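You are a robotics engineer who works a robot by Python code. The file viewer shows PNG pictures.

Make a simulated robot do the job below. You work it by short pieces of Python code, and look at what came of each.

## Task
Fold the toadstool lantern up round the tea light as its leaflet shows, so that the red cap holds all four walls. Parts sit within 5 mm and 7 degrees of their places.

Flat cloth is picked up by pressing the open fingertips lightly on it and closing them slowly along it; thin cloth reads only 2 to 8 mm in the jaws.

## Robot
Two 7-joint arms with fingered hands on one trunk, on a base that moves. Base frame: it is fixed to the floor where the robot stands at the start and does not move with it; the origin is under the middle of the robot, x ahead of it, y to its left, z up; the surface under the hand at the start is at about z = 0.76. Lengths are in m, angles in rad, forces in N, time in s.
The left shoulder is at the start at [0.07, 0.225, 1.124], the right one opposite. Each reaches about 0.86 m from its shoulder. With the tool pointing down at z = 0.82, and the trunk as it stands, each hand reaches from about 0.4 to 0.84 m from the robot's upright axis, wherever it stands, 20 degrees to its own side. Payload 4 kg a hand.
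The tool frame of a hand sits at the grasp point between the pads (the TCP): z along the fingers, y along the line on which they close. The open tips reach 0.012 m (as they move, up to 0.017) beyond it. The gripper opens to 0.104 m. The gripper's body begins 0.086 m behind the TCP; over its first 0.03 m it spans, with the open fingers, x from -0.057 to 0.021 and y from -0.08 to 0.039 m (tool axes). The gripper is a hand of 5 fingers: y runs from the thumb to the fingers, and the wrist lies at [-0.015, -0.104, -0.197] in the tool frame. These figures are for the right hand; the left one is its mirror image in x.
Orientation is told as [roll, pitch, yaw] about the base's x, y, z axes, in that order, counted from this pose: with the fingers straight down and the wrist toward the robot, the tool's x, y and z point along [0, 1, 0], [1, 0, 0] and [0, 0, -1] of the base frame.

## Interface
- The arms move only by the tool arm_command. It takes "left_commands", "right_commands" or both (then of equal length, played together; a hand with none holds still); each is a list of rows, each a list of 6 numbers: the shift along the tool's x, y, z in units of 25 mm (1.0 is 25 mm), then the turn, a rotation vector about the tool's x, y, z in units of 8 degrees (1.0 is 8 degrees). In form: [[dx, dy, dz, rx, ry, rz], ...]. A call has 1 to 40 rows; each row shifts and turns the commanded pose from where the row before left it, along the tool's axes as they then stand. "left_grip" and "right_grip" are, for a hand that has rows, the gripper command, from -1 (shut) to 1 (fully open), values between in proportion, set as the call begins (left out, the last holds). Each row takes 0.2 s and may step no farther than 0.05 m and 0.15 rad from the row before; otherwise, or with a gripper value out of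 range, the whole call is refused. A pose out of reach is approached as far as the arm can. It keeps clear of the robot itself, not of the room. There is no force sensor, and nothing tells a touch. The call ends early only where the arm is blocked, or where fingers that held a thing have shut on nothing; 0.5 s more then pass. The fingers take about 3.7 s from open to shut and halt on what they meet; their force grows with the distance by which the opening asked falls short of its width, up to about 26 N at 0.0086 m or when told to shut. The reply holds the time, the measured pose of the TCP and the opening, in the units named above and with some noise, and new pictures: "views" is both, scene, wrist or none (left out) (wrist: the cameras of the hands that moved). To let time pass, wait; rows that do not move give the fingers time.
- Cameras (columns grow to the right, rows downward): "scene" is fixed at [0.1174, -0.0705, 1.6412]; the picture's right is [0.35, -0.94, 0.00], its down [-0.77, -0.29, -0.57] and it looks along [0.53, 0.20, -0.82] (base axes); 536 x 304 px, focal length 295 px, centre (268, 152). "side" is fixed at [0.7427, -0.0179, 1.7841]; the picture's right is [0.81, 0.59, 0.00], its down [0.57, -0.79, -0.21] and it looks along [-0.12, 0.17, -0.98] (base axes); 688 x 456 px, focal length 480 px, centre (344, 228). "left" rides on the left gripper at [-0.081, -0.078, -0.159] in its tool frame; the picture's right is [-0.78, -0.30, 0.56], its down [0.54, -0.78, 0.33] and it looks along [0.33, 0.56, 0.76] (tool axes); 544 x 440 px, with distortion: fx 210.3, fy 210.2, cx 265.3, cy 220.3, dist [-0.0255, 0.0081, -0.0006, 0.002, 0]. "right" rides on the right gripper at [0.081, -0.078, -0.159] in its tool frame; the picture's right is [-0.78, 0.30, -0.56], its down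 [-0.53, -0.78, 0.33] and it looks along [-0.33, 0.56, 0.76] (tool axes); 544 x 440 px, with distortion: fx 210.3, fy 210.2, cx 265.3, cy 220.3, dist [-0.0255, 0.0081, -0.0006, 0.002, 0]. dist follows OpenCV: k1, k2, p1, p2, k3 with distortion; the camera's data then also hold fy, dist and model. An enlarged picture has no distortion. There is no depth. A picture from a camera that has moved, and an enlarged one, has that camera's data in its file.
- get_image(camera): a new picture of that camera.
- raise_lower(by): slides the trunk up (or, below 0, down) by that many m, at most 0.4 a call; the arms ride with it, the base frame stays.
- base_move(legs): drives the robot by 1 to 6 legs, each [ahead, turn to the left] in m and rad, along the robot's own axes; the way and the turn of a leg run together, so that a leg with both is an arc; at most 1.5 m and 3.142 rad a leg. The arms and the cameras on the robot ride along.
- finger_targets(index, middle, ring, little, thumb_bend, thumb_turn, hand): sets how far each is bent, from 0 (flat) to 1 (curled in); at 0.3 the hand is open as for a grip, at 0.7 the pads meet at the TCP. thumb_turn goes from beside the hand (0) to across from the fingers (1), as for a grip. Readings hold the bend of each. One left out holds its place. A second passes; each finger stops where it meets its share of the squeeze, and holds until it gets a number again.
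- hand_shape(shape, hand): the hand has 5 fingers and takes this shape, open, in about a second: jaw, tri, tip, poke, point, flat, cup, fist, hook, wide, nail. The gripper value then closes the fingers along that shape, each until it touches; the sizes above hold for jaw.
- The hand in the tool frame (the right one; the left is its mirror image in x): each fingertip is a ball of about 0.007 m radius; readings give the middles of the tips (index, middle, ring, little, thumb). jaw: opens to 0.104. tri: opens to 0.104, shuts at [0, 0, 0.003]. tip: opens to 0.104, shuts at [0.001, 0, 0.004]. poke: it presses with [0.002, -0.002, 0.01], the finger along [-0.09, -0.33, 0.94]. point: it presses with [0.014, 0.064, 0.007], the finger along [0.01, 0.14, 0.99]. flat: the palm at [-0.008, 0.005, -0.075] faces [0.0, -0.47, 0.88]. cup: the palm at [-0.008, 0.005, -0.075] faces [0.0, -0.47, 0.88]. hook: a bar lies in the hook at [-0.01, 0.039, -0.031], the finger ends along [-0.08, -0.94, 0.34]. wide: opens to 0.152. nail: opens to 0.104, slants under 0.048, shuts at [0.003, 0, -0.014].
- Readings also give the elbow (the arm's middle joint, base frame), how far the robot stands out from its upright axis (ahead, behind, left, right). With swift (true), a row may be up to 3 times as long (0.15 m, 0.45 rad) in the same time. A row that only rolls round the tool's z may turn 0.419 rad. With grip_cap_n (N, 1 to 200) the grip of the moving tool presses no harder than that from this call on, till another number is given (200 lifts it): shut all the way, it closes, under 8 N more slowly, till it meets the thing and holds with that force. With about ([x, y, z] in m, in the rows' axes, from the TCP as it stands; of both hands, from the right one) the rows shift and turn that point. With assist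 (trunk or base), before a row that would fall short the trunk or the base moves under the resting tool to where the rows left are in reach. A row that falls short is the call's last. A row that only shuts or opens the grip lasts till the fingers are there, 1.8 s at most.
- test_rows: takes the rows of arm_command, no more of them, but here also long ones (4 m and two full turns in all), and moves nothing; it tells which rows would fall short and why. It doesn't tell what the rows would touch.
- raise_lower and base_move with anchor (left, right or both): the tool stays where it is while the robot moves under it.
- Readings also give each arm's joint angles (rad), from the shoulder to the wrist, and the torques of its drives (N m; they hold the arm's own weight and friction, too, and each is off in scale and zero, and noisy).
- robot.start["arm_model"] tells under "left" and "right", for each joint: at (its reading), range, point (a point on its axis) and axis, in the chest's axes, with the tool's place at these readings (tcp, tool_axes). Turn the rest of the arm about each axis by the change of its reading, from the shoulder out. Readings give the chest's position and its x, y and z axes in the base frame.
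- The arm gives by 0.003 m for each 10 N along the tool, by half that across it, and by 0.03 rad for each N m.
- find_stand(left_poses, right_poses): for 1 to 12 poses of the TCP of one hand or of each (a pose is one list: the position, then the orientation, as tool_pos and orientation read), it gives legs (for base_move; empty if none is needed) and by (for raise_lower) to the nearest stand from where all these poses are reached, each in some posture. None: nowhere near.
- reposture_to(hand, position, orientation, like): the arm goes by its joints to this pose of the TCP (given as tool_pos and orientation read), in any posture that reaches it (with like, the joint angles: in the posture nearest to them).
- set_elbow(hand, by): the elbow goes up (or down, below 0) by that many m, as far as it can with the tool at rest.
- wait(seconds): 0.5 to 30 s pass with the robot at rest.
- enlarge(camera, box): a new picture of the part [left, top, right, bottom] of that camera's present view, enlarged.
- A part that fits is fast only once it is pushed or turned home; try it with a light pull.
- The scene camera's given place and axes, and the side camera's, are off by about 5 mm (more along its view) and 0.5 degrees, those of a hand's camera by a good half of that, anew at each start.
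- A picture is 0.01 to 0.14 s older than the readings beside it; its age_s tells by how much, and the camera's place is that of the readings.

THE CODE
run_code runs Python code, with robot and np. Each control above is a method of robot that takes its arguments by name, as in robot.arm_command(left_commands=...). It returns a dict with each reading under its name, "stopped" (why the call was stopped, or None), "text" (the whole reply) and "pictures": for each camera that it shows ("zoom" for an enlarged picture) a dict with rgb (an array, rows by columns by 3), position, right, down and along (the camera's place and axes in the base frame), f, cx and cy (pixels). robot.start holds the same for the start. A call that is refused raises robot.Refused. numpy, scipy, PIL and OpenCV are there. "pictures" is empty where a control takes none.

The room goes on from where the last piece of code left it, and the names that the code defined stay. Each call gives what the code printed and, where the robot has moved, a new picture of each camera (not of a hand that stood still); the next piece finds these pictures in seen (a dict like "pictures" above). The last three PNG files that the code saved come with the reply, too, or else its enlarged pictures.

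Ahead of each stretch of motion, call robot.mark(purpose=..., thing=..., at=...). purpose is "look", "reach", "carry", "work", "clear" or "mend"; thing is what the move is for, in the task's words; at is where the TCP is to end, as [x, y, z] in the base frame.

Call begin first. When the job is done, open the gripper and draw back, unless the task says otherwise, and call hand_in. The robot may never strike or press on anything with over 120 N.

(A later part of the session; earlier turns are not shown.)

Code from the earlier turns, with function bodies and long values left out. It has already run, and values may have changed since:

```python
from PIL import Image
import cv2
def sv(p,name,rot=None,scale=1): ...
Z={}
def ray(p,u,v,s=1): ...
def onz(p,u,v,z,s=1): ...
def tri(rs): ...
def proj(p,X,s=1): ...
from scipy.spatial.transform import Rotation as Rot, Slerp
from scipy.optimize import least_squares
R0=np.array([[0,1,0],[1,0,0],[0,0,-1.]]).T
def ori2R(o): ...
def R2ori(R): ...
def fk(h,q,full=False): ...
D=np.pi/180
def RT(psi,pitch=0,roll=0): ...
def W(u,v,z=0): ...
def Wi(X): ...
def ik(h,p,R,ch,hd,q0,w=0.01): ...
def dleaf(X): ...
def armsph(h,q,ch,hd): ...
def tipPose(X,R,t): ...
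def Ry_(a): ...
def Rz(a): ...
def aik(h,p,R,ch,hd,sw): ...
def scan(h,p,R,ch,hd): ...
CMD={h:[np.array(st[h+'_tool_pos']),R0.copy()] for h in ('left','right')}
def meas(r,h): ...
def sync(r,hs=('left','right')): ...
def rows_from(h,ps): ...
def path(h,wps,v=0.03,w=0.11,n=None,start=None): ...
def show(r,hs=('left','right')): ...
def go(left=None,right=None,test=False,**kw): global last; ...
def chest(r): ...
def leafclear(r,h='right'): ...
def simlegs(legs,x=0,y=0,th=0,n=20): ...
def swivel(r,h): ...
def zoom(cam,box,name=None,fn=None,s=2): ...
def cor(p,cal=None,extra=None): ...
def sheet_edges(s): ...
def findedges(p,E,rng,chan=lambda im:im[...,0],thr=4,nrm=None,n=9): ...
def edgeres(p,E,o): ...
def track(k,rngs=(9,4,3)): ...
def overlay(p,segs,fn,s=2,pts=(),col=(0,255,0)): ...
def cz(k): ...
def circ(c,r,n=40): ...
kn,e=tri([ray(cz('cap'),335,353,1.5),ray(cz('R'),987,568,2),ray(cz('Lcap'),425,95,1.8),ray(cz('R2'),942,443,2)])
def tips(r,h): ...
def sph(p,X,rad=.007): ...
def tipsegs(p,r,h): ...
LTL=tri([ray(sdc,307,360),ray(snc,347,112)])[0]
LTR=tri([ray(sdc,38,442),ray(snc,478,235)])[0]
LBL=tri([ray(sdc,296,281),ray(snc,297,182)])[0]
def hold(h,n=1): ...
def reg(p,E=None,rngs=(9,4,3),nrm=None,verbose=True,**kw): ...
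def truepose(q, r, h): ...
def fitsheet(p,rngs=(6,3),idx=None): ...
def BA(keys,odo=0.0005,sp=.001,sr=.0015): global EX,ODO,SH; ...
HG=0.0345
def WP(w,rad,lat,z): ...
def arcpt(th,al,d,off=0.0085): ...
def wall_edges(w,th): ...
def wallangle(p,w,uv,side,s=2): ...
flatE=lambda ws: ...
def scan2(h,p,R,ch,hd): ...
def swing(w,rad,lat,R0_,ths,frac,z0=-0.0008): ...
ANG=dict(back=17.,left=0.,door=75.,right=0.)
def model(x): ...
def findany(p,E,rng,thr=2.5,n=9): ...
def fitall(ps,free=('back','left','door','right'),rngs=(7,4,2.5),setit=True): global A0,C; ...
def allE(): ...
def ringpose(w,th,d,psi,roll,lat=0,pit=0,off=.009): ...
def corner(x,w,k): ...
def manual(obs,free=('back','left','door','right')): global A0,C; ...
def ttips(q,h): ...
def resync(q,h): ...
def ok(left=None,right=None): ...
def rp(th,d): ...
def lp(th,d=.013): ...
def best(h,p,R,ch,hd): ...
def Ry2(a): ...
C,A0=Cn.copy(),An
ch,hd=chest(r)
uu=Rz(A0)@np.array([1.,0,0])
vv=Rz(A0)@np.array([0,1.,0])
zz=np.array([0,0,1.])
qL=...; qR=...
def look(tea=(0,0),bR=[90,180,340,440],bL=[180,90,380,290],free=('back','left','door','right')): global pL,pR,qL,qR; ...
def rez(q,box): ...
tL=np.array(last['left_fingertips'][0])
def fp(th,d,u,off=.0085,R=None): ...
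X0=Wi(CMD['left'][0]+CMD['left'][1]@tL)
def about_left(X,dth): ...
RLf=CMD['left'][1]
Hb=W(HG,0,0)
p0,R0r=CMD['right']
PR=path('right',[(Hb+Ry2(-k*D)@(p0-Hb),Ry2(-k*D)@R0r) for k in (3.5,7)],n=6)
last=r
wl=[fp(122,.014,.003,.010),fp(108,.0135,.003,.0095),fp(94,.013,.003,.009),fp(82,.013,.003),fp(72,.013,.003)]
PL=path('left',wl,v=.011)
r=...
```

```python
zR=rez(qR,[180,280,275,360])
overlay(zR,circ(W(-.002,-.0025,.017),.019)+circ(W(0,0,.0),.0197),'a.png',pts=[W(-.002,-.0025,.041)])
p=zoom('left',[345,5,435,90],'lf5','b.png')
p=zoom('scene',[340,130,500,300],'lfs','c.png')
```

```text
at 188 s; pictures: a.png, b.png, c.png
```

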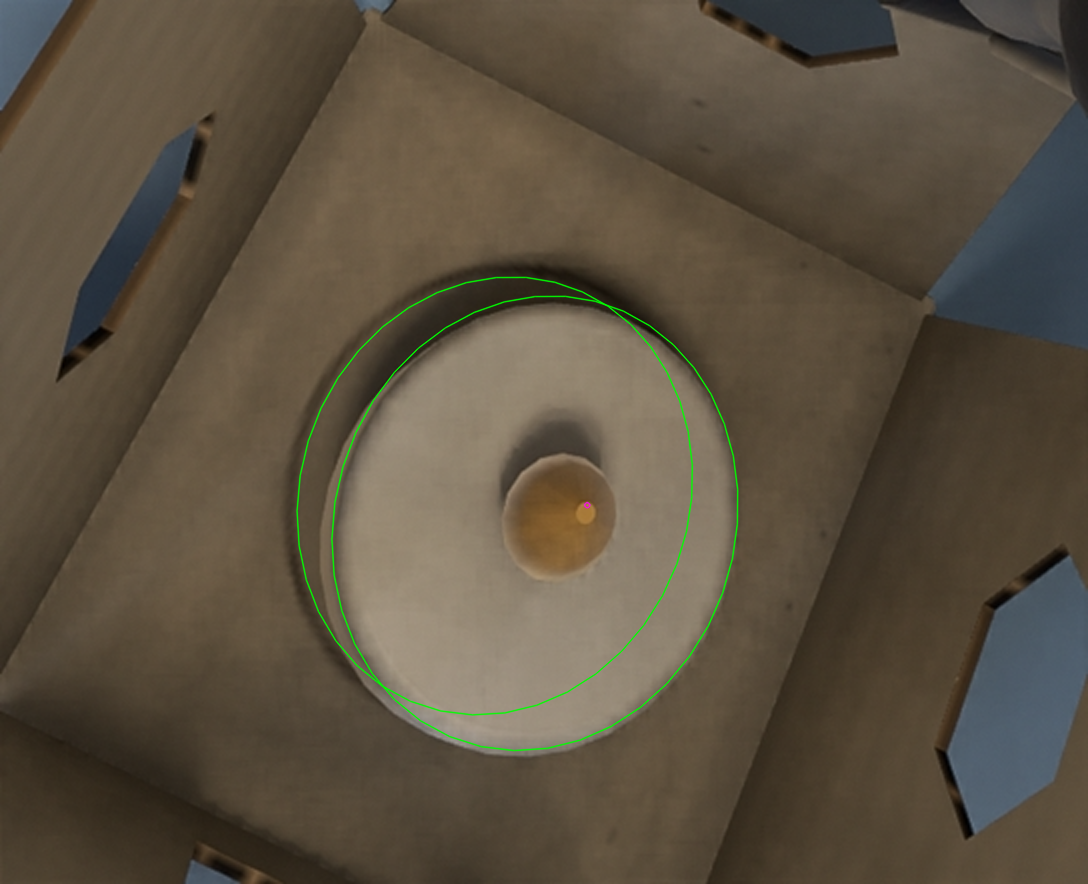

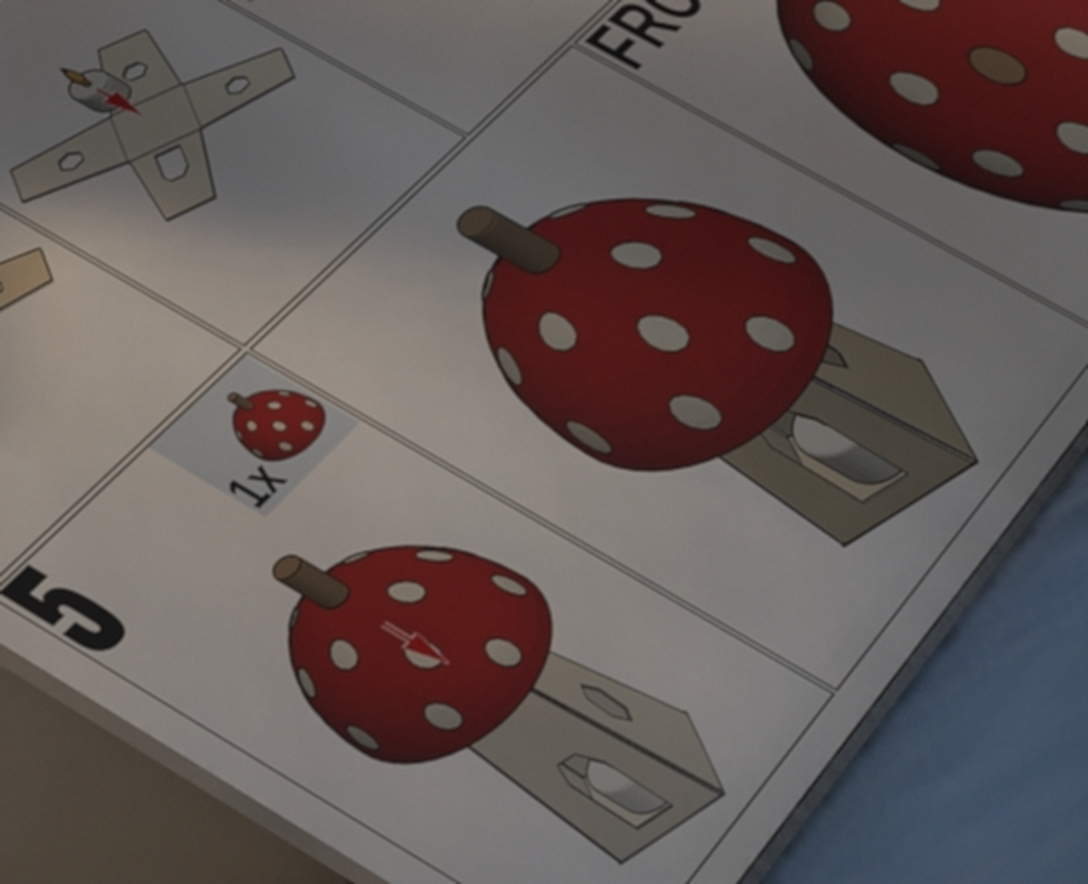

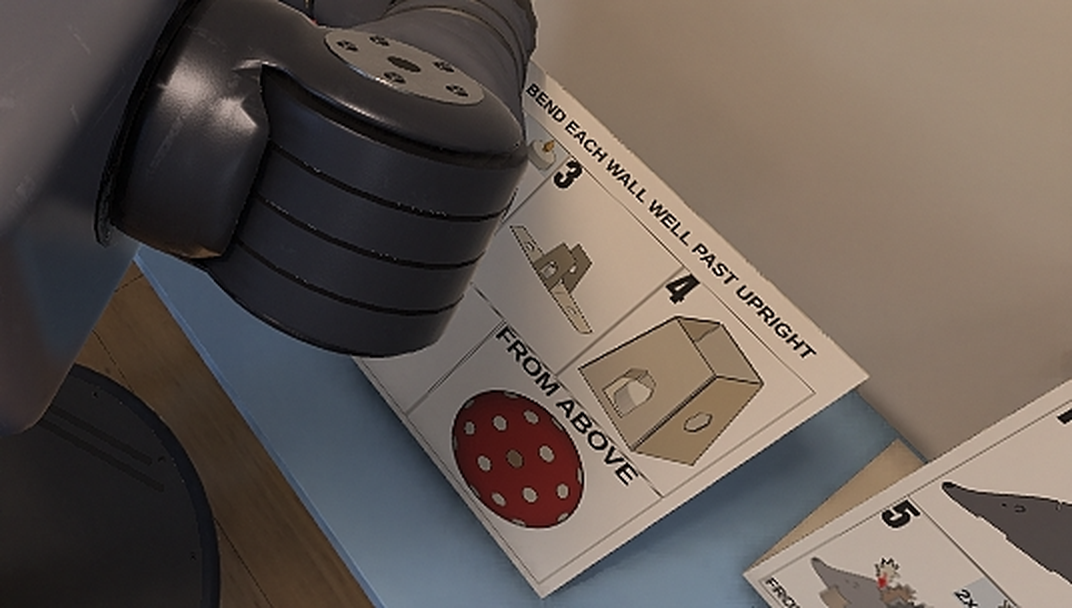

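```python
p=cor(Z['lf5']);ea=(LTR-LTL)/np.linalg.norm(LTR-LTL);eb=(LTL-LBL);eb-=ea*(eb@ea);eb/=np.linalg.norm(eb);en=np.cross(ea,eb)
def onleaf(u,v):
    o,d=ray(p,u,v,2);X=o+d*((LTL-o)@en)/(d@en);return np.array([(X-LBL)@ea,(X-LBL)@eb])
print([onleaf(*a).round(4) for a in [(248,350),(578,45),(838,688),(1088,368)]])
for fl,knb in (([(844,545),(977,462),(921,359)],(477,221)),([(622,862),(724,794),(686,711)],(290,569))):
    F=np.array([onleaf(*a) for a in fl]);K=onleaf(*knb);h=.0352
    P3=np.array([[-h,h,0],[-h,-h,0],[h,-h,0]])-[0,0,.001]
    def pr(x,P):
        az,el,s_=x[:3];rt=np.array([np.sin(az),-np.cos(az),0]);fw=np.array([np.cos(az),np.sin(az),0]);up=fw*np.sin(el)+zz*np.cos(el)
        return s_*np.c_[P@rt,P@up]+x[3:5]
    so=least_squares(lambda x:np.r_[(pr(x,P3)-F).ravel(),(pr(x,np.array([[0,0,x[5]]]))-K).ravel()*[.3,1]],[.5,.5,.6,*F[1],.14])
    print(so.x[:2]/D,so.x[2:],so.fun.round(4))
# rectified view
g=np.mgrid[0:700,0:900];Xg=LBL+ (g[1][...,None]*.00028)*ea+((700-g[0])[...,None]*.00028-.01)*eb
d_=Xg-p['position'];mx=(p['cx']+p['f']*(d_@p['right'])/(d_@p['along'])).astype(np.float32);my=(p['cy']+p['f']*(d_@p['down'])/(d_@p['along'])).astype(np.float32)
Image.fromarray(cv2.remap(np.asarray(p['rgb']).astype(np.uint8),mx,my,cv2.INTER_CUBIC)).save('a.png')
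ps=zoom('side',[330,300,430,400],'cap2');overlay(cor(ps),circ([kn[0],kn[1],C[2]],.068)+circ(kn,.009),'b.png')
```

```text
[array([0.1151, 0.1396]), array([0.2667, 0.1381]), array([0.1144, 0.0069]), array([0.2493, 0.0066])]
[25.8461 28.778 ] [0.7292 0.1889 0.0297 0.1495] [ 0.      0.0002  0.0002 -0.0001 -0.     -0.0001 -0.0005 -0.    ]
[25.7735 29.2901] [0.4863 0.063  0.0229 0.1854] [-0.      0.0003  0.0002 -0.0002 -0.0001 -0.0001 -0.0002 -0.    ]
at 188 s; pictures: a.png, b.png
```

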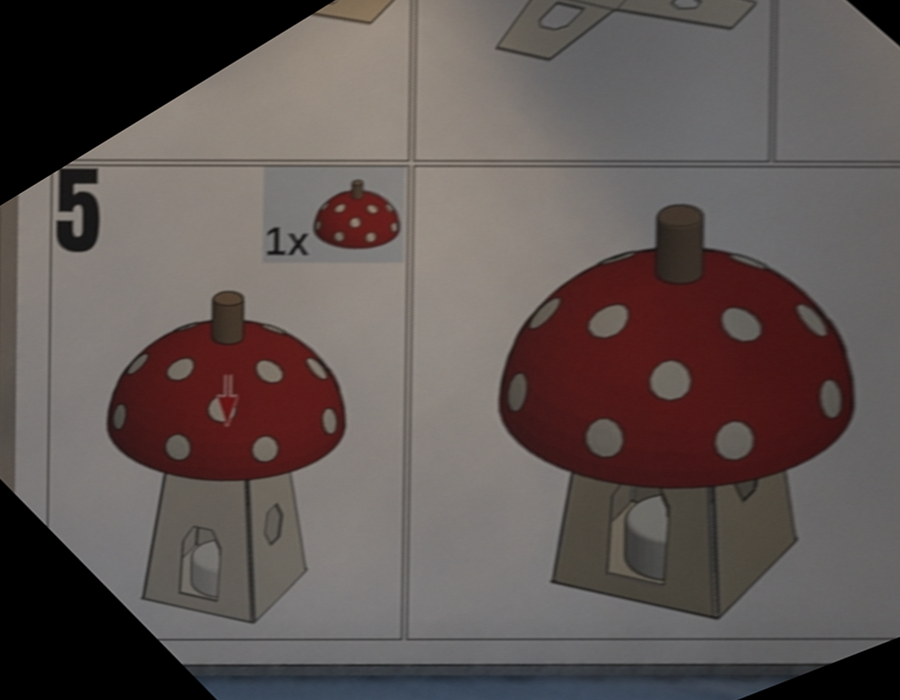

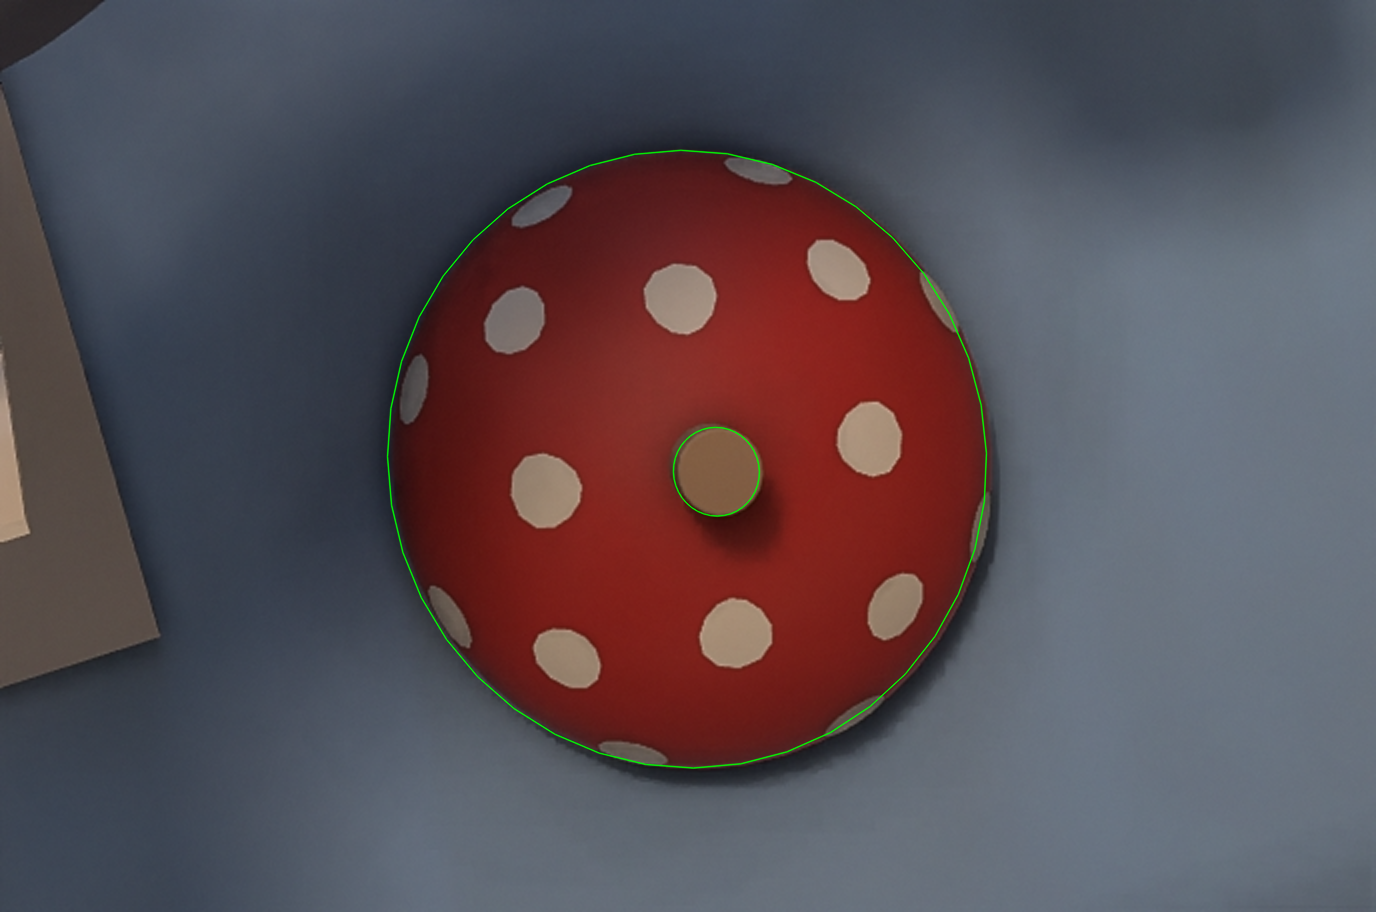

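```python
print(C,A0/D,swivel(last,'right'),Rot.from_matrix(CMD['right'][1]@R0.T).as_euler('ZYX')/D)
G=kn-[0,0,.007]
for dz in (0,.05):
  for psi in (-15,-30,-45,-60):
    for pit,rol in ((0,0),(-12,0),(0,-12),(-12,-12)):
        s_=scan2('right',G,RT(psi,pit,rol),ch+[0,0,dz],hd)
        print(dz,psi,pit,rol,s_[35:])
for psi in (-50,-60,-75):
    R=RT(psi,0,0);print('L',psi,best('left',G,R,ch,hd),dleaf(G+R@[-.081,-.078,-.159]))
```

```text
[0.7584 0.2093 0.7607] -20.778514702340416 79 [-16.4241   1.104   15.6893]
0 -15 0 0    22   19   17   16   16   19   23  L=0.473
0 -15 -12 0     3    1    3    7   14   22   29  L=0.497
0 -15 0 -12    35   30   22   25   27   32   41  L=0.491
0 -15 -12 -12    19   15   14   18   26   36   47  L=0.515
0 -30 0 0    31   27   21   23   24   28   35  L=0.484
0 -30 -12 0    10    7    8   12   19   28   36  L=0.502
0 -30 0 -12    38   33   27   28   32   39   49  L=0.512
0 -30 -12 -12    21   17   17   22   30   41   53  L=0.529
0 -45 0 0    36   31   25   26   29   36   45  L=0.502
0 -45 -12 0    15   11   11   16   24   34   43  L=0.511
0 -45 0 -12    39   34   31   30   36   45   58  L=0.535
0 -45 -12 -12    22   18   19   25   34   46   58  L=0.544
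0 -60 0 0    38   32   29   29   33   42   54  L=0.523
0 -60 -12 0    18   14   14   19   28   39   50  L=0.523
0 -60 0 -12    41   36   33   34   41   52   65  L=0.560
0 -60 -12 -12    22   18   21   28   38   50   63  L=0.560
0.05 -15 0 0    28   25   23   22   23   25   28  L=0.501
0.05 -15 -12 0    12   11   13   16   22   28   34  L=0.523
0.05 -15 0 -12    45   41   38   37   38   42   49  L=0.519
0.05 -15 -12 -12    30   27   28   31   38   46   54  L=0.540
0.05 -30 0 0    40   37   34   32   33   37   43  L=0.512
0.05 -30 -12 0    20   18   19   23   28   35   42  L=0.527
0.05 -30 0 -12    52   47   43   43   45   52   60  L=0.538
0.05 -30 -12 -12    35   32   32   37   44   53   62  L=0.553
0.05 -45 0 0    48   43   40   39   42   47   55  L=0.528
0.05 -45 -12 0    27   24   25   29   35   42   51  L=0.536
0.05 -45 0 -12    56   51   48   49   53   61   70  L=0.560
0.05 -45 -12 -12    38   35   37   42   50   59   69  L=0.567
0.05 -60 0 0    53   48   45   45   49   56   65  L=0.549
0.05 -60 -12 0    31   29   30   34   41   49   58  L=0.547
0.05 -60 0 -12    61   56   55   57   62   70   80  L=0.584
0.05 -60 -12 -12    41   39   42   48   55   64   74  L=0.582
L -50 sw80 m0.61 L0.529 out-0.18 [0.073]
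L -60 sw80 m0.62 L0.536 out-0.16 [0.092]
L -75 sw90 m0.61 L0.553 out-0.14 [0.1204]
at 188 s; pictures: none, as the robot has not moved
```

```python
resync(qL,'left');p0,R0r=CMD['right']
RG=RT(-50,0,0)
wr=[(p0+.006*uu+.035*zz,R0r),(p0+.012*uu-.03*vv+.058*zz,RT(-24,0,10)),(np.array([kn[0]-.003,kn[1]+.05,kn[2]+.055]),RT(-44,0,1)),(kn+[0,0,.036],RG),(kn+[0,0,.022],RG)]
PR=hold('right',3)+path('right',wr,v=.02,w=.07)
print([scan2('right',*w_,ch,hd).split()[9:13] for w_ in PR[::3]+[PR[-1]]])
RLs=RT(A0/D-36,44,0)
wl=[tipPose(W(-.04,.076,.072),RT(A0/D-50,36,0),tL),tipPose(W(-.076,.046,.062),RT(A0/D-42,41,0),tL),tipPose(W(-.073,.006,.055),RLs,tL)]
PL=path('left',wl,n=len(PR)-4)
print([best('left',*w_,ch,hd) for w_ in wl])
print(ok(left=PL,right=PR))
```

```text
[['43', '42', '56', '77'], ['43', '42', '57', '79'], ['41', '47', '68', '93'], ['40', '51', '76', '105'], ['36', '51', '78', '98'], ['33', '51', '73', '86'], ['28', '45', '53', '64'], ['27', '38', '45', '55']]
['sw40 m0.85 L0.518 out0.14', 'sw40 m0.78 L0.497 out0.07', 'sw30 m0.71 L0.487 out0.01']
21 rows: every row is in reach
True
at 188 s; pictures: scene, side
```

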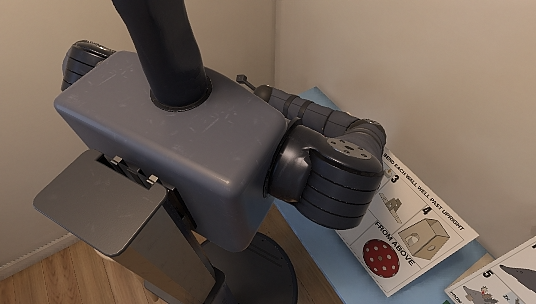

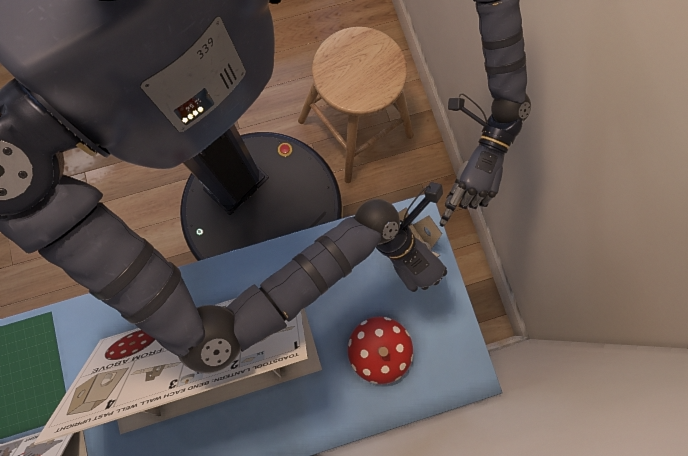

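```python
PR=hold('right',1)+PR
robot.mark(purpose='reach',thing='red cap',at=[float(x) for x in G])
r=go(left=PL,right=PR,right_grip=2*.042/.104-1)
print(swivel(r,'right'))
ANG.update(back=77)
pR=zoom('right',[170,220,330,350]);pL=zoom('left',[170,110,380,290]);pS=zoom('side',[350,170,470,280])
qL,qS=fitall([pL,pS])
overlay(cor(pR),circ(kn,.009)+circ([kn[0],kn[1],C[2]],.068),'a.png');overlay(qL,allE(),'b.png');overlay(qS,allE()+circ(W(-.0026,-.0025,.017),.019),'c.png')
```

```text
t 192.5 stopped None chest [0.3011, 0.1433, 1.2804]
left pos [0.6763 0.2864 0.772 ] err mm [-2.7  0.4  0.1] rot err deg [ 0.28 -0.12 -0.16] w 0.0961 point bend [0.29, 1.0, 1.0, 1.0, 0.98, 0.87]
   q [0.058, 1.011, -1.168, 1.56, 0.602, 0.705, 0.017] tq [4.44, 8.77, 3.65, 3.79, 0.03, 1.1, 0.0] elbow [0.4541, 0.6209, 1.0875]
   tips [[-0.0139, 0.0615, -0.0004], [0.0082, -0.0072, -0.0578], [0.0247, -0.01, -0.0631], [0.0371, -0.0082, -0.0676], [-0.0179, 0.0313, -0.0269]]
right pos [ 0.8325 -0.007   0.8617] err mm [-0.7  0.5  0.1] rot err deg [-0.18 -0.23  0.27] w 0.0431 tri bend [0.54, 0.54, 0.95, 0.96, 0.52, 1.0]
   q [0.99, 0.29, -1.485, 1.51, 0.419, -1.709, 1.955] tq [13.25, -1.91, 5.56, 5.34, -0.55, -0.33, -0.28] elbow [0.5943, -0.2029, 1.1044]
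   tips [[0.0092, 0.0278, 0.0033], [-0.008, 0.0268, 0.0039], [-0.0249, -0.007, -0.0546], [-0.0369, -0.0081, -0.0619], [0.0004, -0.0292, 0.0027]]
79
shift mm [ 0.7 -1.8] yaw -0.19 {'back': np.float64(77.0), 'left': np.float64(80.1), 'door': np.float64(74.0), 'right': np.float64(79.1)} [49, 104] [ 0.2 -0.7  0.8  1.4  0.4 -1.   0.  -0.   0.   0.   0.  -0. ]
at 192 s; pictures: scene, right, left, side, a.png, b.png, c.png
```

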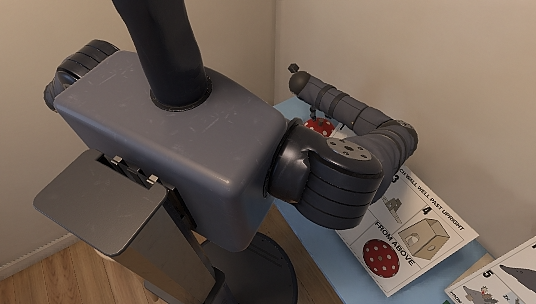

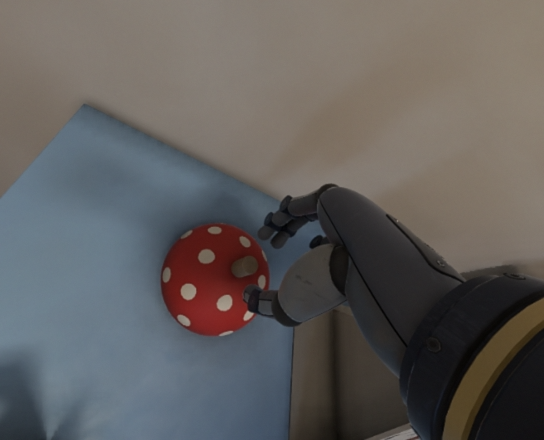

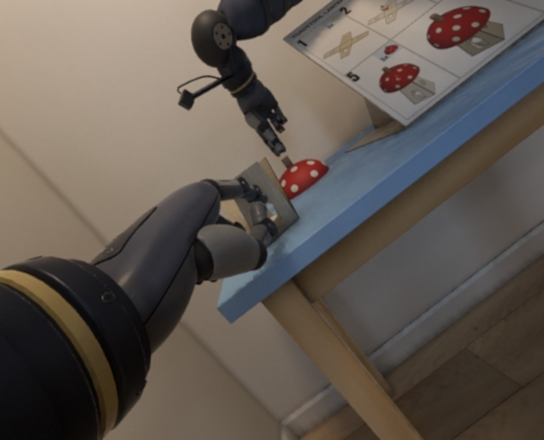

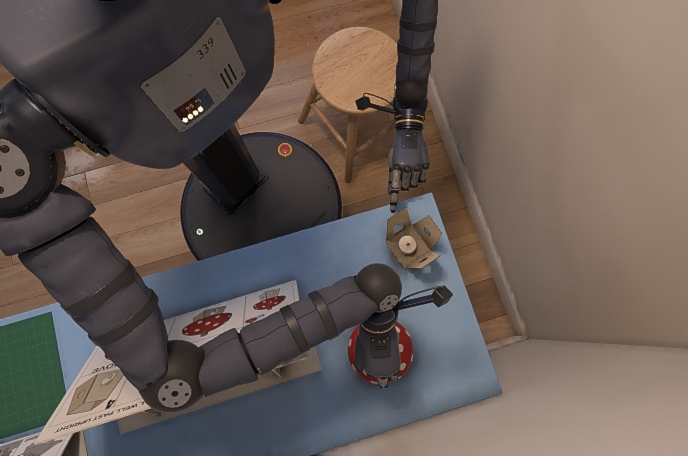

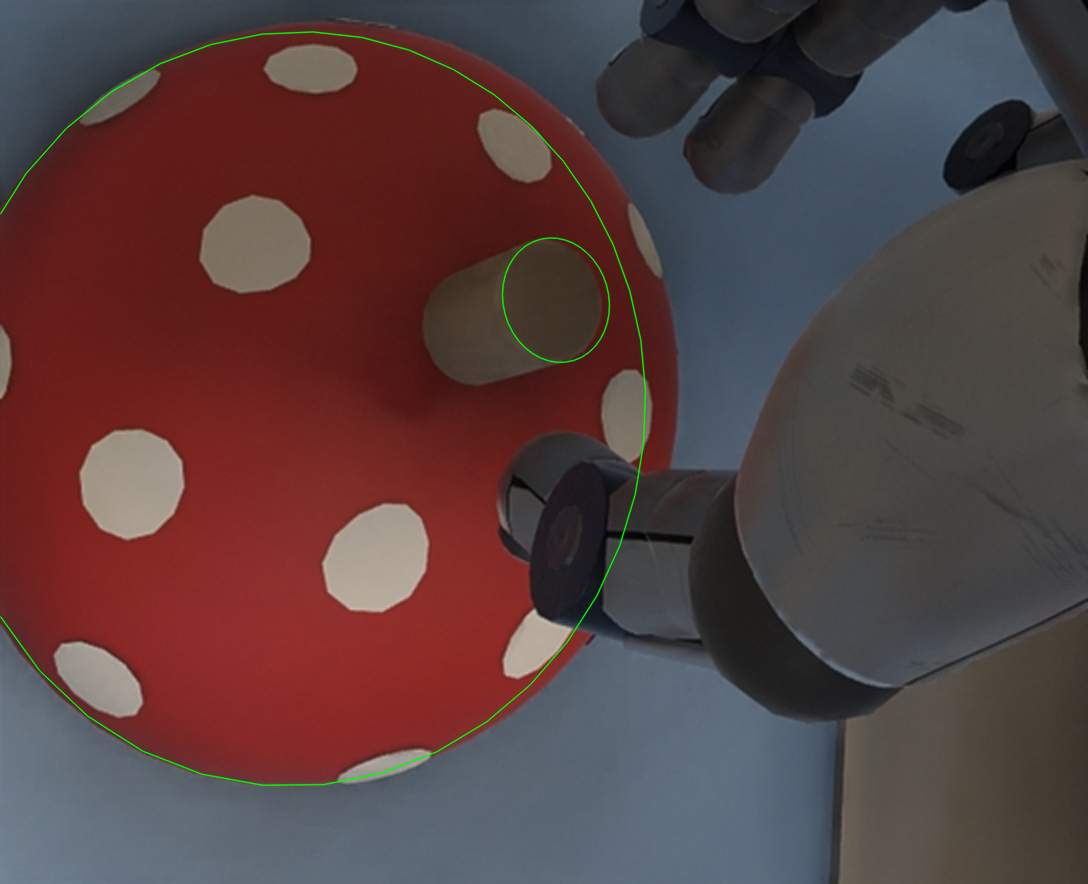

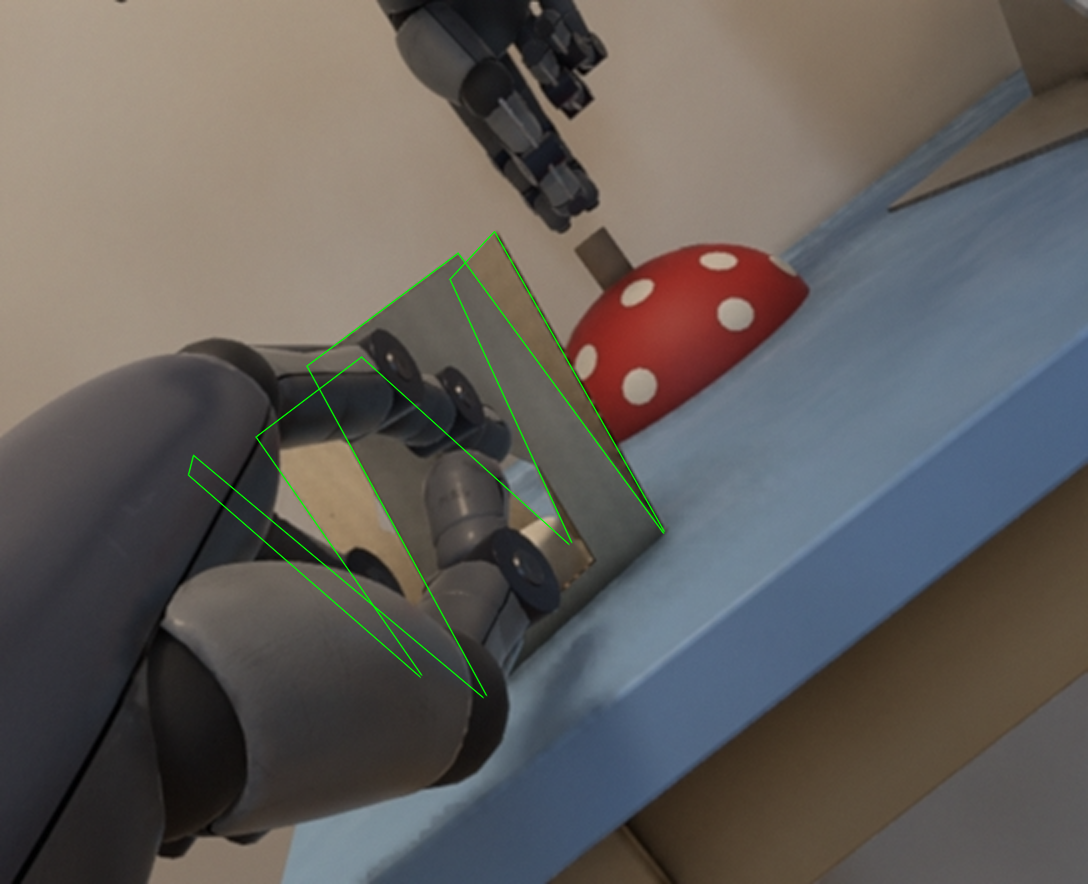

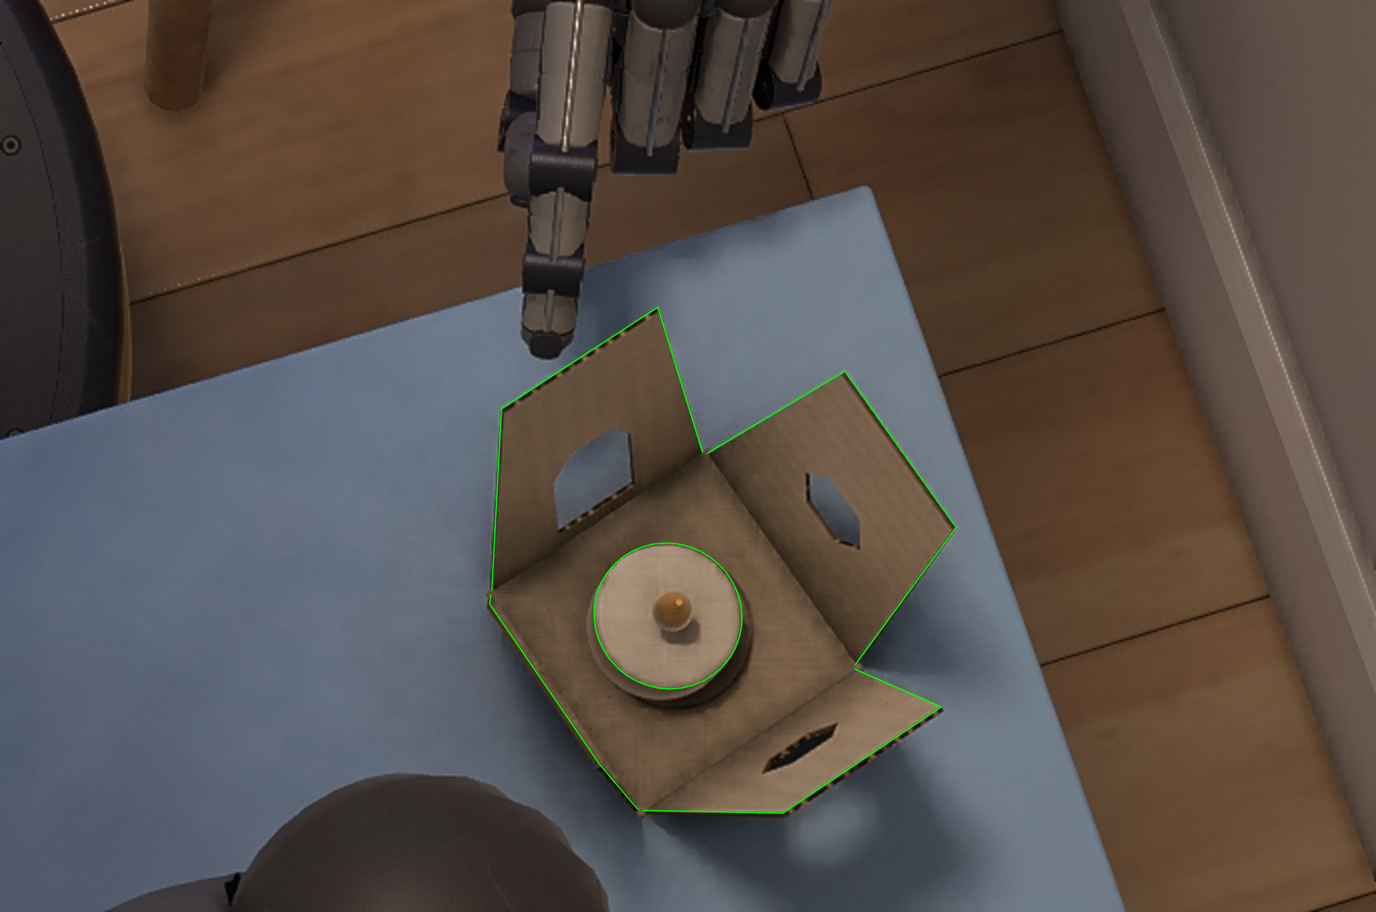

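```python
kR=onz(cor(pR),548,301,kn[2],2);print(kR,kn)
pm,Rm=meas(last,'right');CMD['right']=[pm,Rm]
Gt=kR-[0,0,.0075]-RG@np.array([.0005,-.0012,0])
PR=path('right',[(Gt,RG)],v=.008)
if ok(right=PR):
    r=go(right=PR)
    r=go(right=hold('right',1),right_grip=-1,grip_cap_n=16)
    pR=zoom('right',[130,200,330,370],'capR','a.png');pL=zoom('left',[240,110,350,210],'capL','b.png')
```

```text
[ 0.8336 -0.0059  0.8396] [ 0.8332 -0.0075  0.8396]
6 rows: every row is in reach
t 194.1 stopped None chest [0.3012, 0.1433, 1.2804]
right pos [ 0.8337 -0.0065  0.8322] err mm [-0.3  0.6  0.1] rot err deg [ 0.17  0.07 -0.25] w 0.0431 tri bend [0.54, 0.54, 0.95, 0.96, 0.52, 1.0]
   q [0.949, 0.267, -1.494, 1.433, 0.389, -1.642, 1.96] tq [13.18, -1.06, 5.37, 5.42, -0.54, -0.4, -0.26] elbow [0.5905, -0.1944, 1.0935]
   tips [[0.0092, 0.0278, 0.0033], [-0.008, 0.0268, 0.0039], [-0.0249, -0.007, -0.0546], [-0.0369, -0.0081, -0.0619], [0.0004, -0.0292, 0.0027]]
t 196.2 stopped None chest [0.3011, 0.1432, 1.2804]
right pos [ 0.8337 -0.0069  0.8324] err mm [-0.3  0.2  0.3] rot err deg [ 0.08 -0.01 -0.25] w 0.0081 tri bend [0.67, 0.7, 0.98, 0.99, 0.64, 1.0]
   q [0.949, 0.269, -1.494, 1.433, 0.387, -1.644, 1.962] tq [13.13, -1.61, 5.61, 5.8, -0.41, -0.4, -0.27] elbow [0.5902, -0.1913, 1.0921]
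   tips [[0.0081, 0.0092, 0.0047], [-0.0084, 0.0073, 0.0041], [-0.0251, -0.0067, -0.0603], [-0.0355, -0.0067, -0.0665], [-0.0004, -0.0166, 0.0021]]
at 196 s; pictures: scene, right, side, a.png, b.png
```

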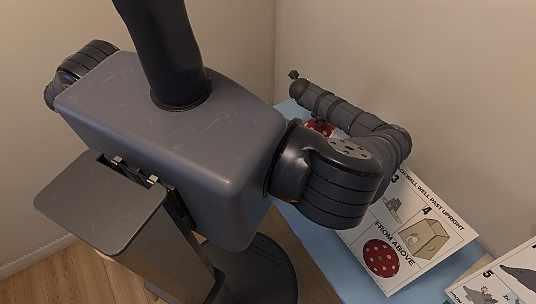

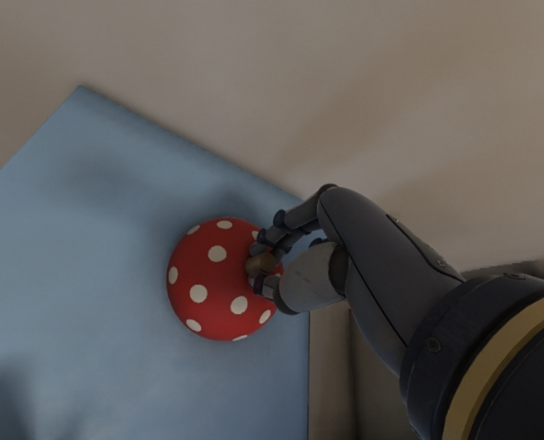

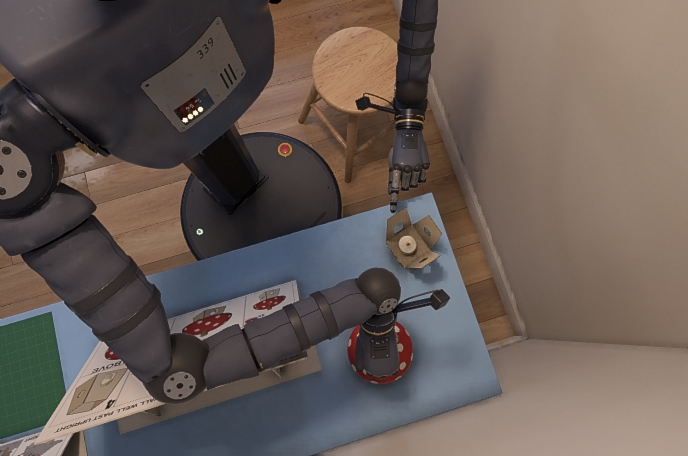

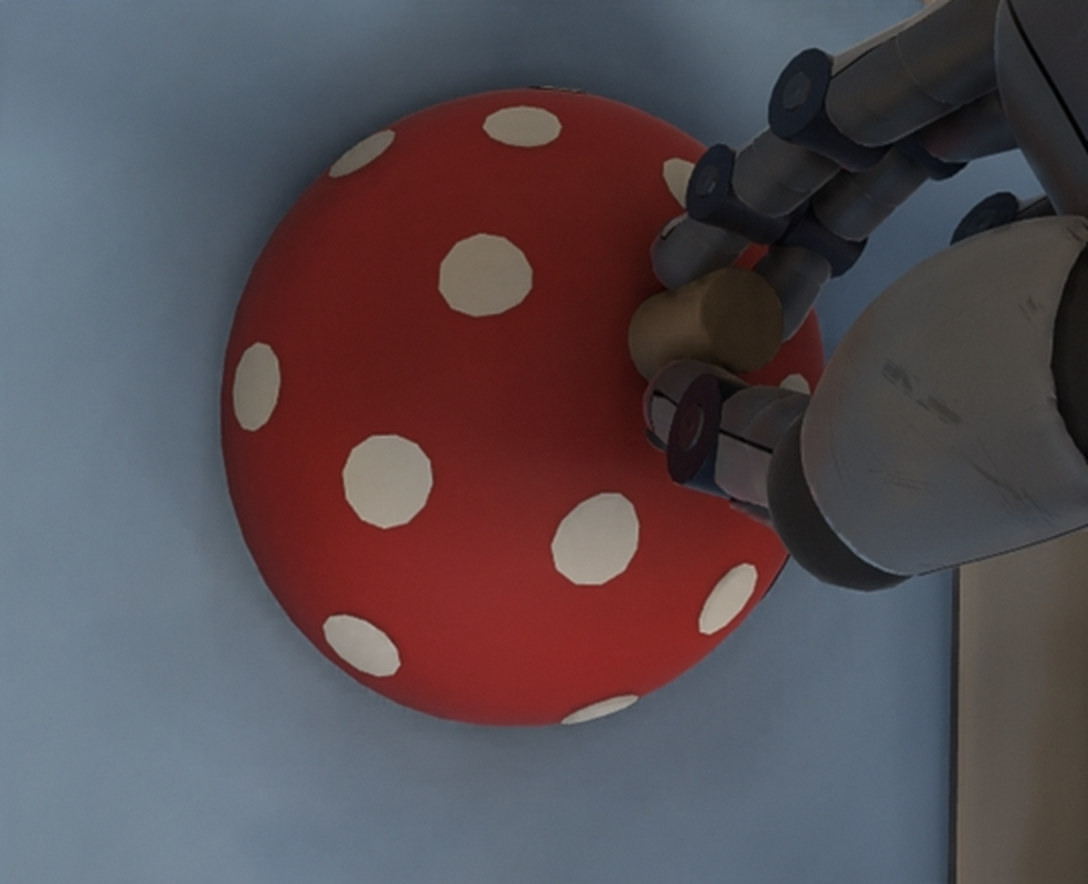

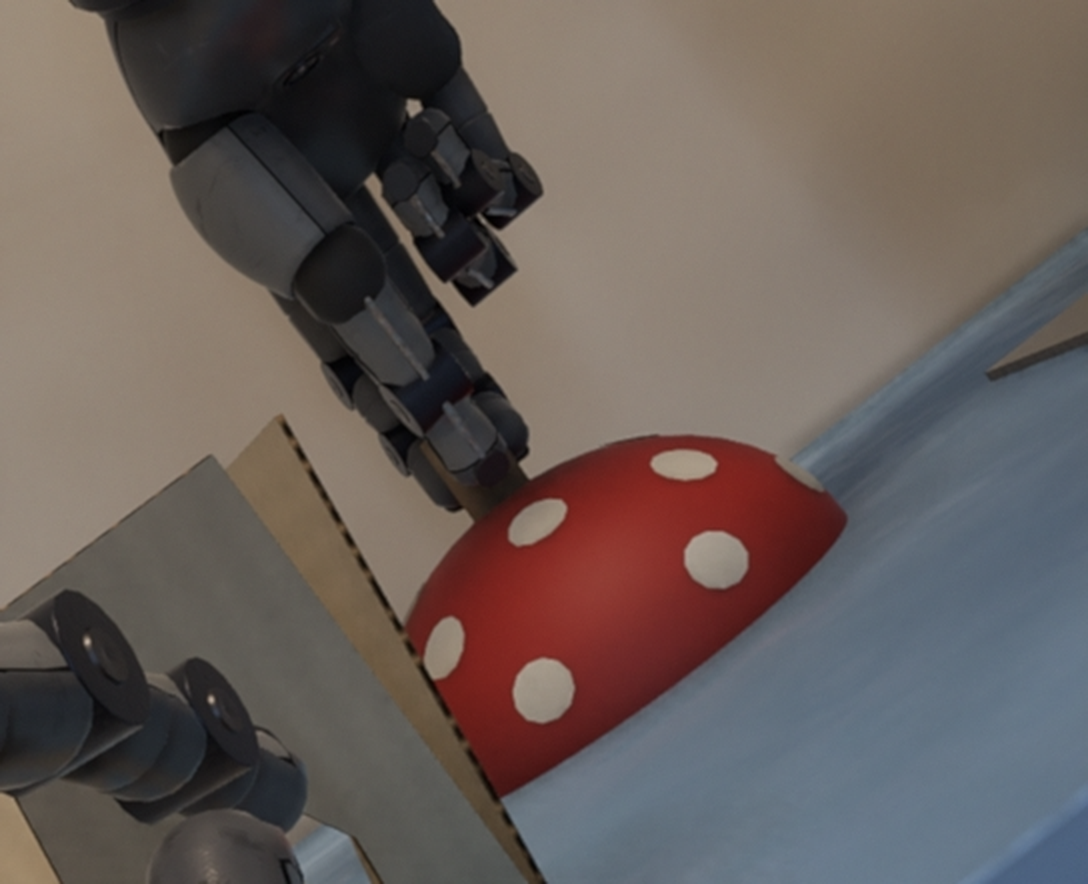

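```python
pm,Rm=meas(last,'right')
kc=onz(cor(pR),741,321,kn[2],2);capT=Rm.T@(np.array([kc[0],kc[1],C[2]-.0015])-pm);capN=Rm.T@zz;print(capT,capN)
def cappose(X,tilt=0,psi=-30,tv=0):
    R=Rot.from_rotvec(uu*tv*D).as_matrix()@Ry2(tilt*D)@RT(psi,0,0)
    Q=Rot.align_vectors([[0,0,-1.]],[capN])[0].as_matrix()
    R=R@Q
    return X-R@capT,R
p0,R0r=CMD['right']
wr=[(p0+[0,.002,.04],R0r),(p0+[-.008,.035,.105],RT(-46,0,0)),cappose(W(.05,-.085,.14),5,-37),cappose(W(.008,-.012,.138),10,-30)]
PR=path('right',wr,v=.017,w=.05)
print([min(int(x) for x in scan2('right',*w_,ch,hd).split()[8:13] if x!='lim') for w_ in PR])
robot.mark(purpose='carry',thing='red cap',at=[float(x) for x in cappose(W(0,0,.069))[0]])
if ok(right=PR):
    r=go(right=PR)
    pR=zoom('right',[110,190,340,410],None,'a.png');pL=zoom('left',[130,70,330,230],None,'b.png')
```

```text
[ 0.0018 -0.0024  0.0732] [ 0.001 -0.001 -1.   ]
[26, 26, 26, 27, 28, 29, 28, 29, 31, 32, 34, 46, 48, 77, 79, 80, 59, 63, 67, 71, 74, 74, 75]
23 rows: every row is in reach
t 201.3 stopped None chest [0.3012, 0.1435, 1.2804]
right pos [0.775  0.187  0.9709] err mm [0.3 1.2 0.5] rot err deg [ 0.15 -0.04 -0.43] w 0.008 tri bend [0.67, 0.7, 1.0, 1.0, 0.63, 1.0]
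   q [1.292, -0.061, -1.578, 1.536, 0.862, -1.777, 1.936] tq [13.02, -2.16, 6.75, 4.42, -0.37, -0.35, -0.33] elbow [0.6542, -0.0918, 1.188]
   tips [[0.0064, 0.0092, 0.005], [-0.0094, 0.0058, 0.0032], [-0.0247, -0.004, -0.0658], [-0.0365, -0.0049, -0.0701], [0.001, -0.015, 0.0018]]
at 201 s; pictures: scene, right, side, a.png, b.png
```

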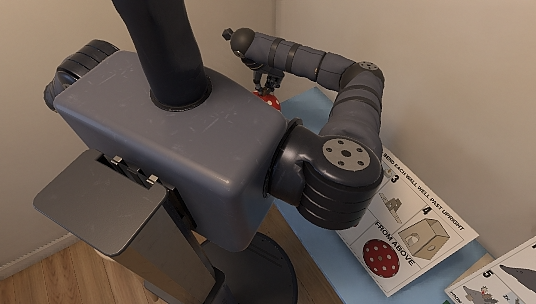

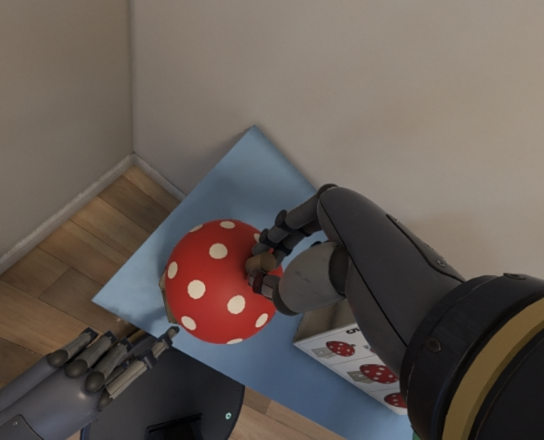

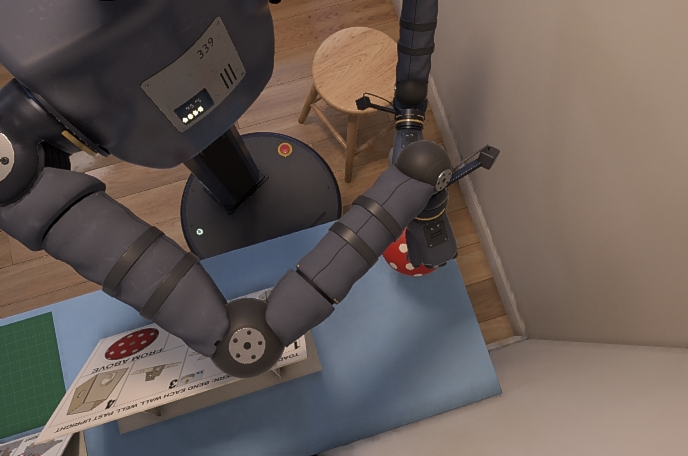

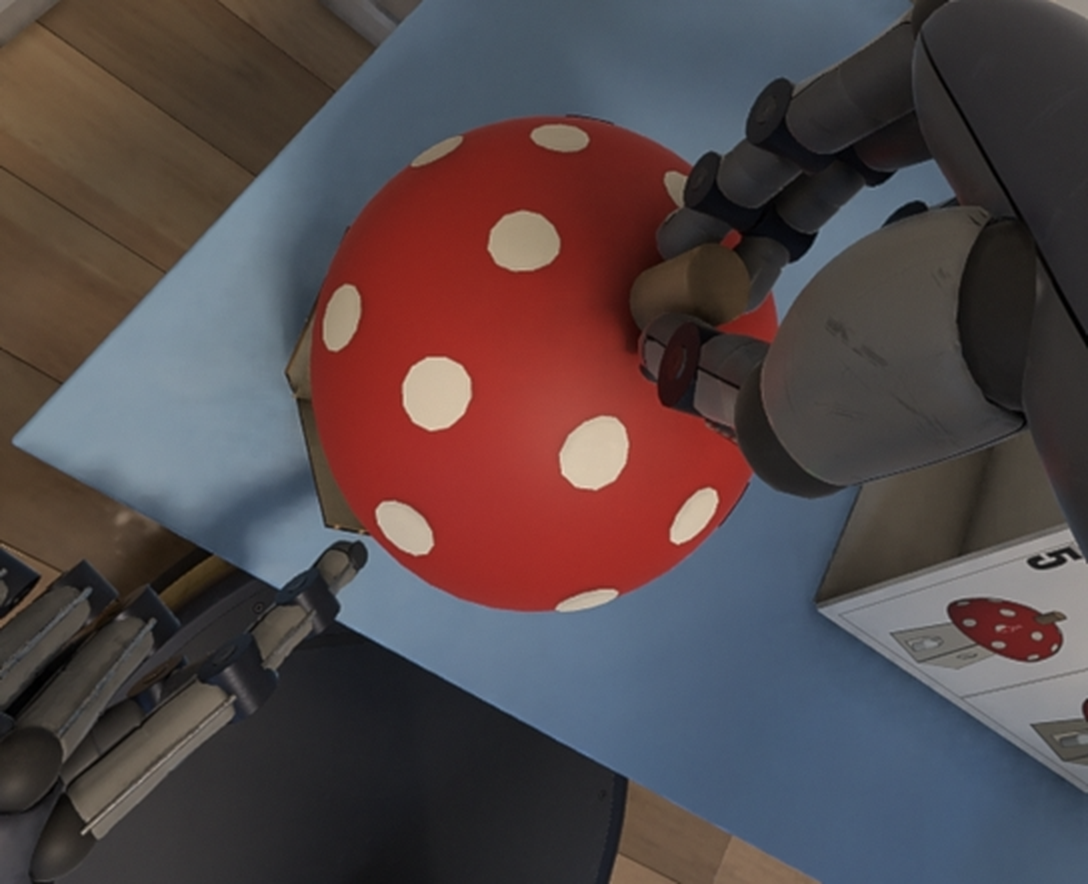

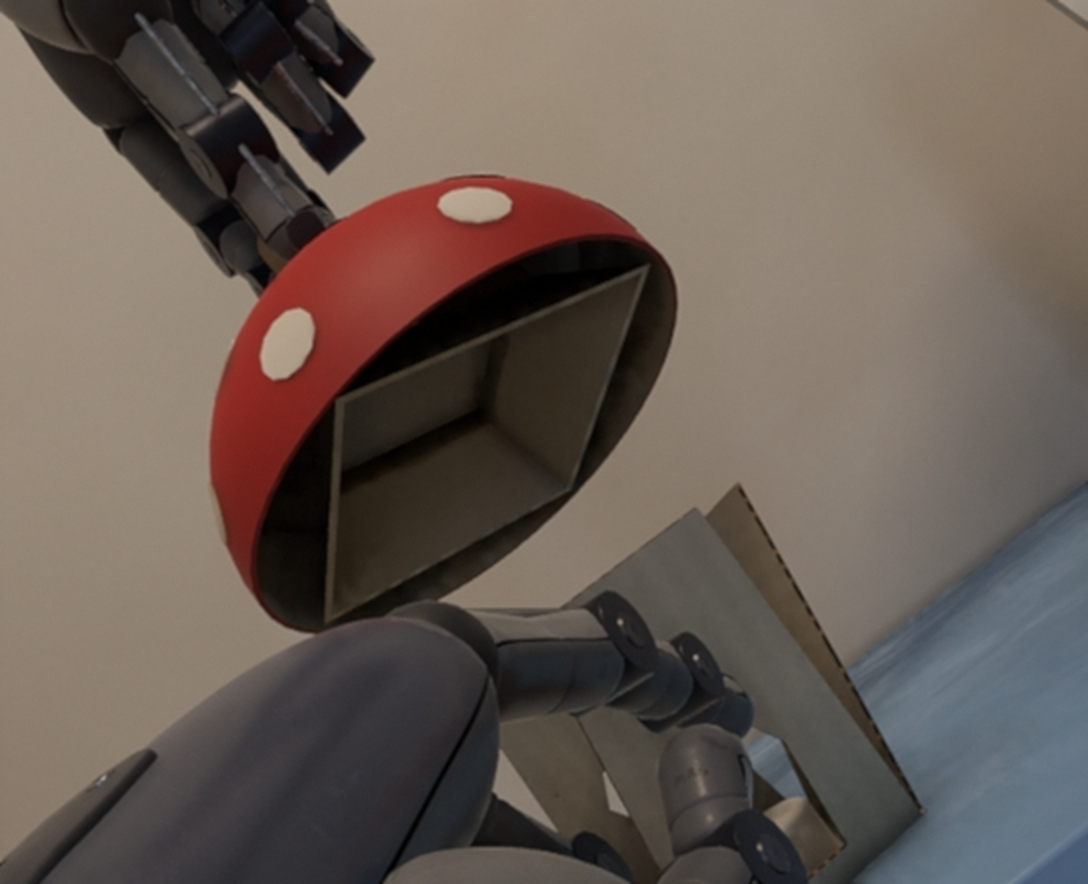

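```python
pL=zoom('left',[170,110,380,290]);qL,=fitall([pL],free=(),setit=False)
pU=zoom('left',[160,95,260,190],'under')
im=np.asarray(pU['rgb']).astype(float);im=255*(im/255)**.6
Image.fromarray(cv2.resize(im.astype(np.uint8),None,fx=2,fy=2,interpolation=cv2.INTER_CUBIC)).save('a.png')
pR2=zoom('right',[130,200,330,370],'capR2','b.png')
```

```text
shift mm [-3.   1.8] yaw -0.19 {'back': np.float64(77.0), 'left': np.float64(80.1), 'door': np.float64(74.0), 'right': np.float64(79.1)} [44] [-0.2 -0.3 -0.   1.3 -0.8 -0.7]
at 201 s; pictures: a.png, b.png
```

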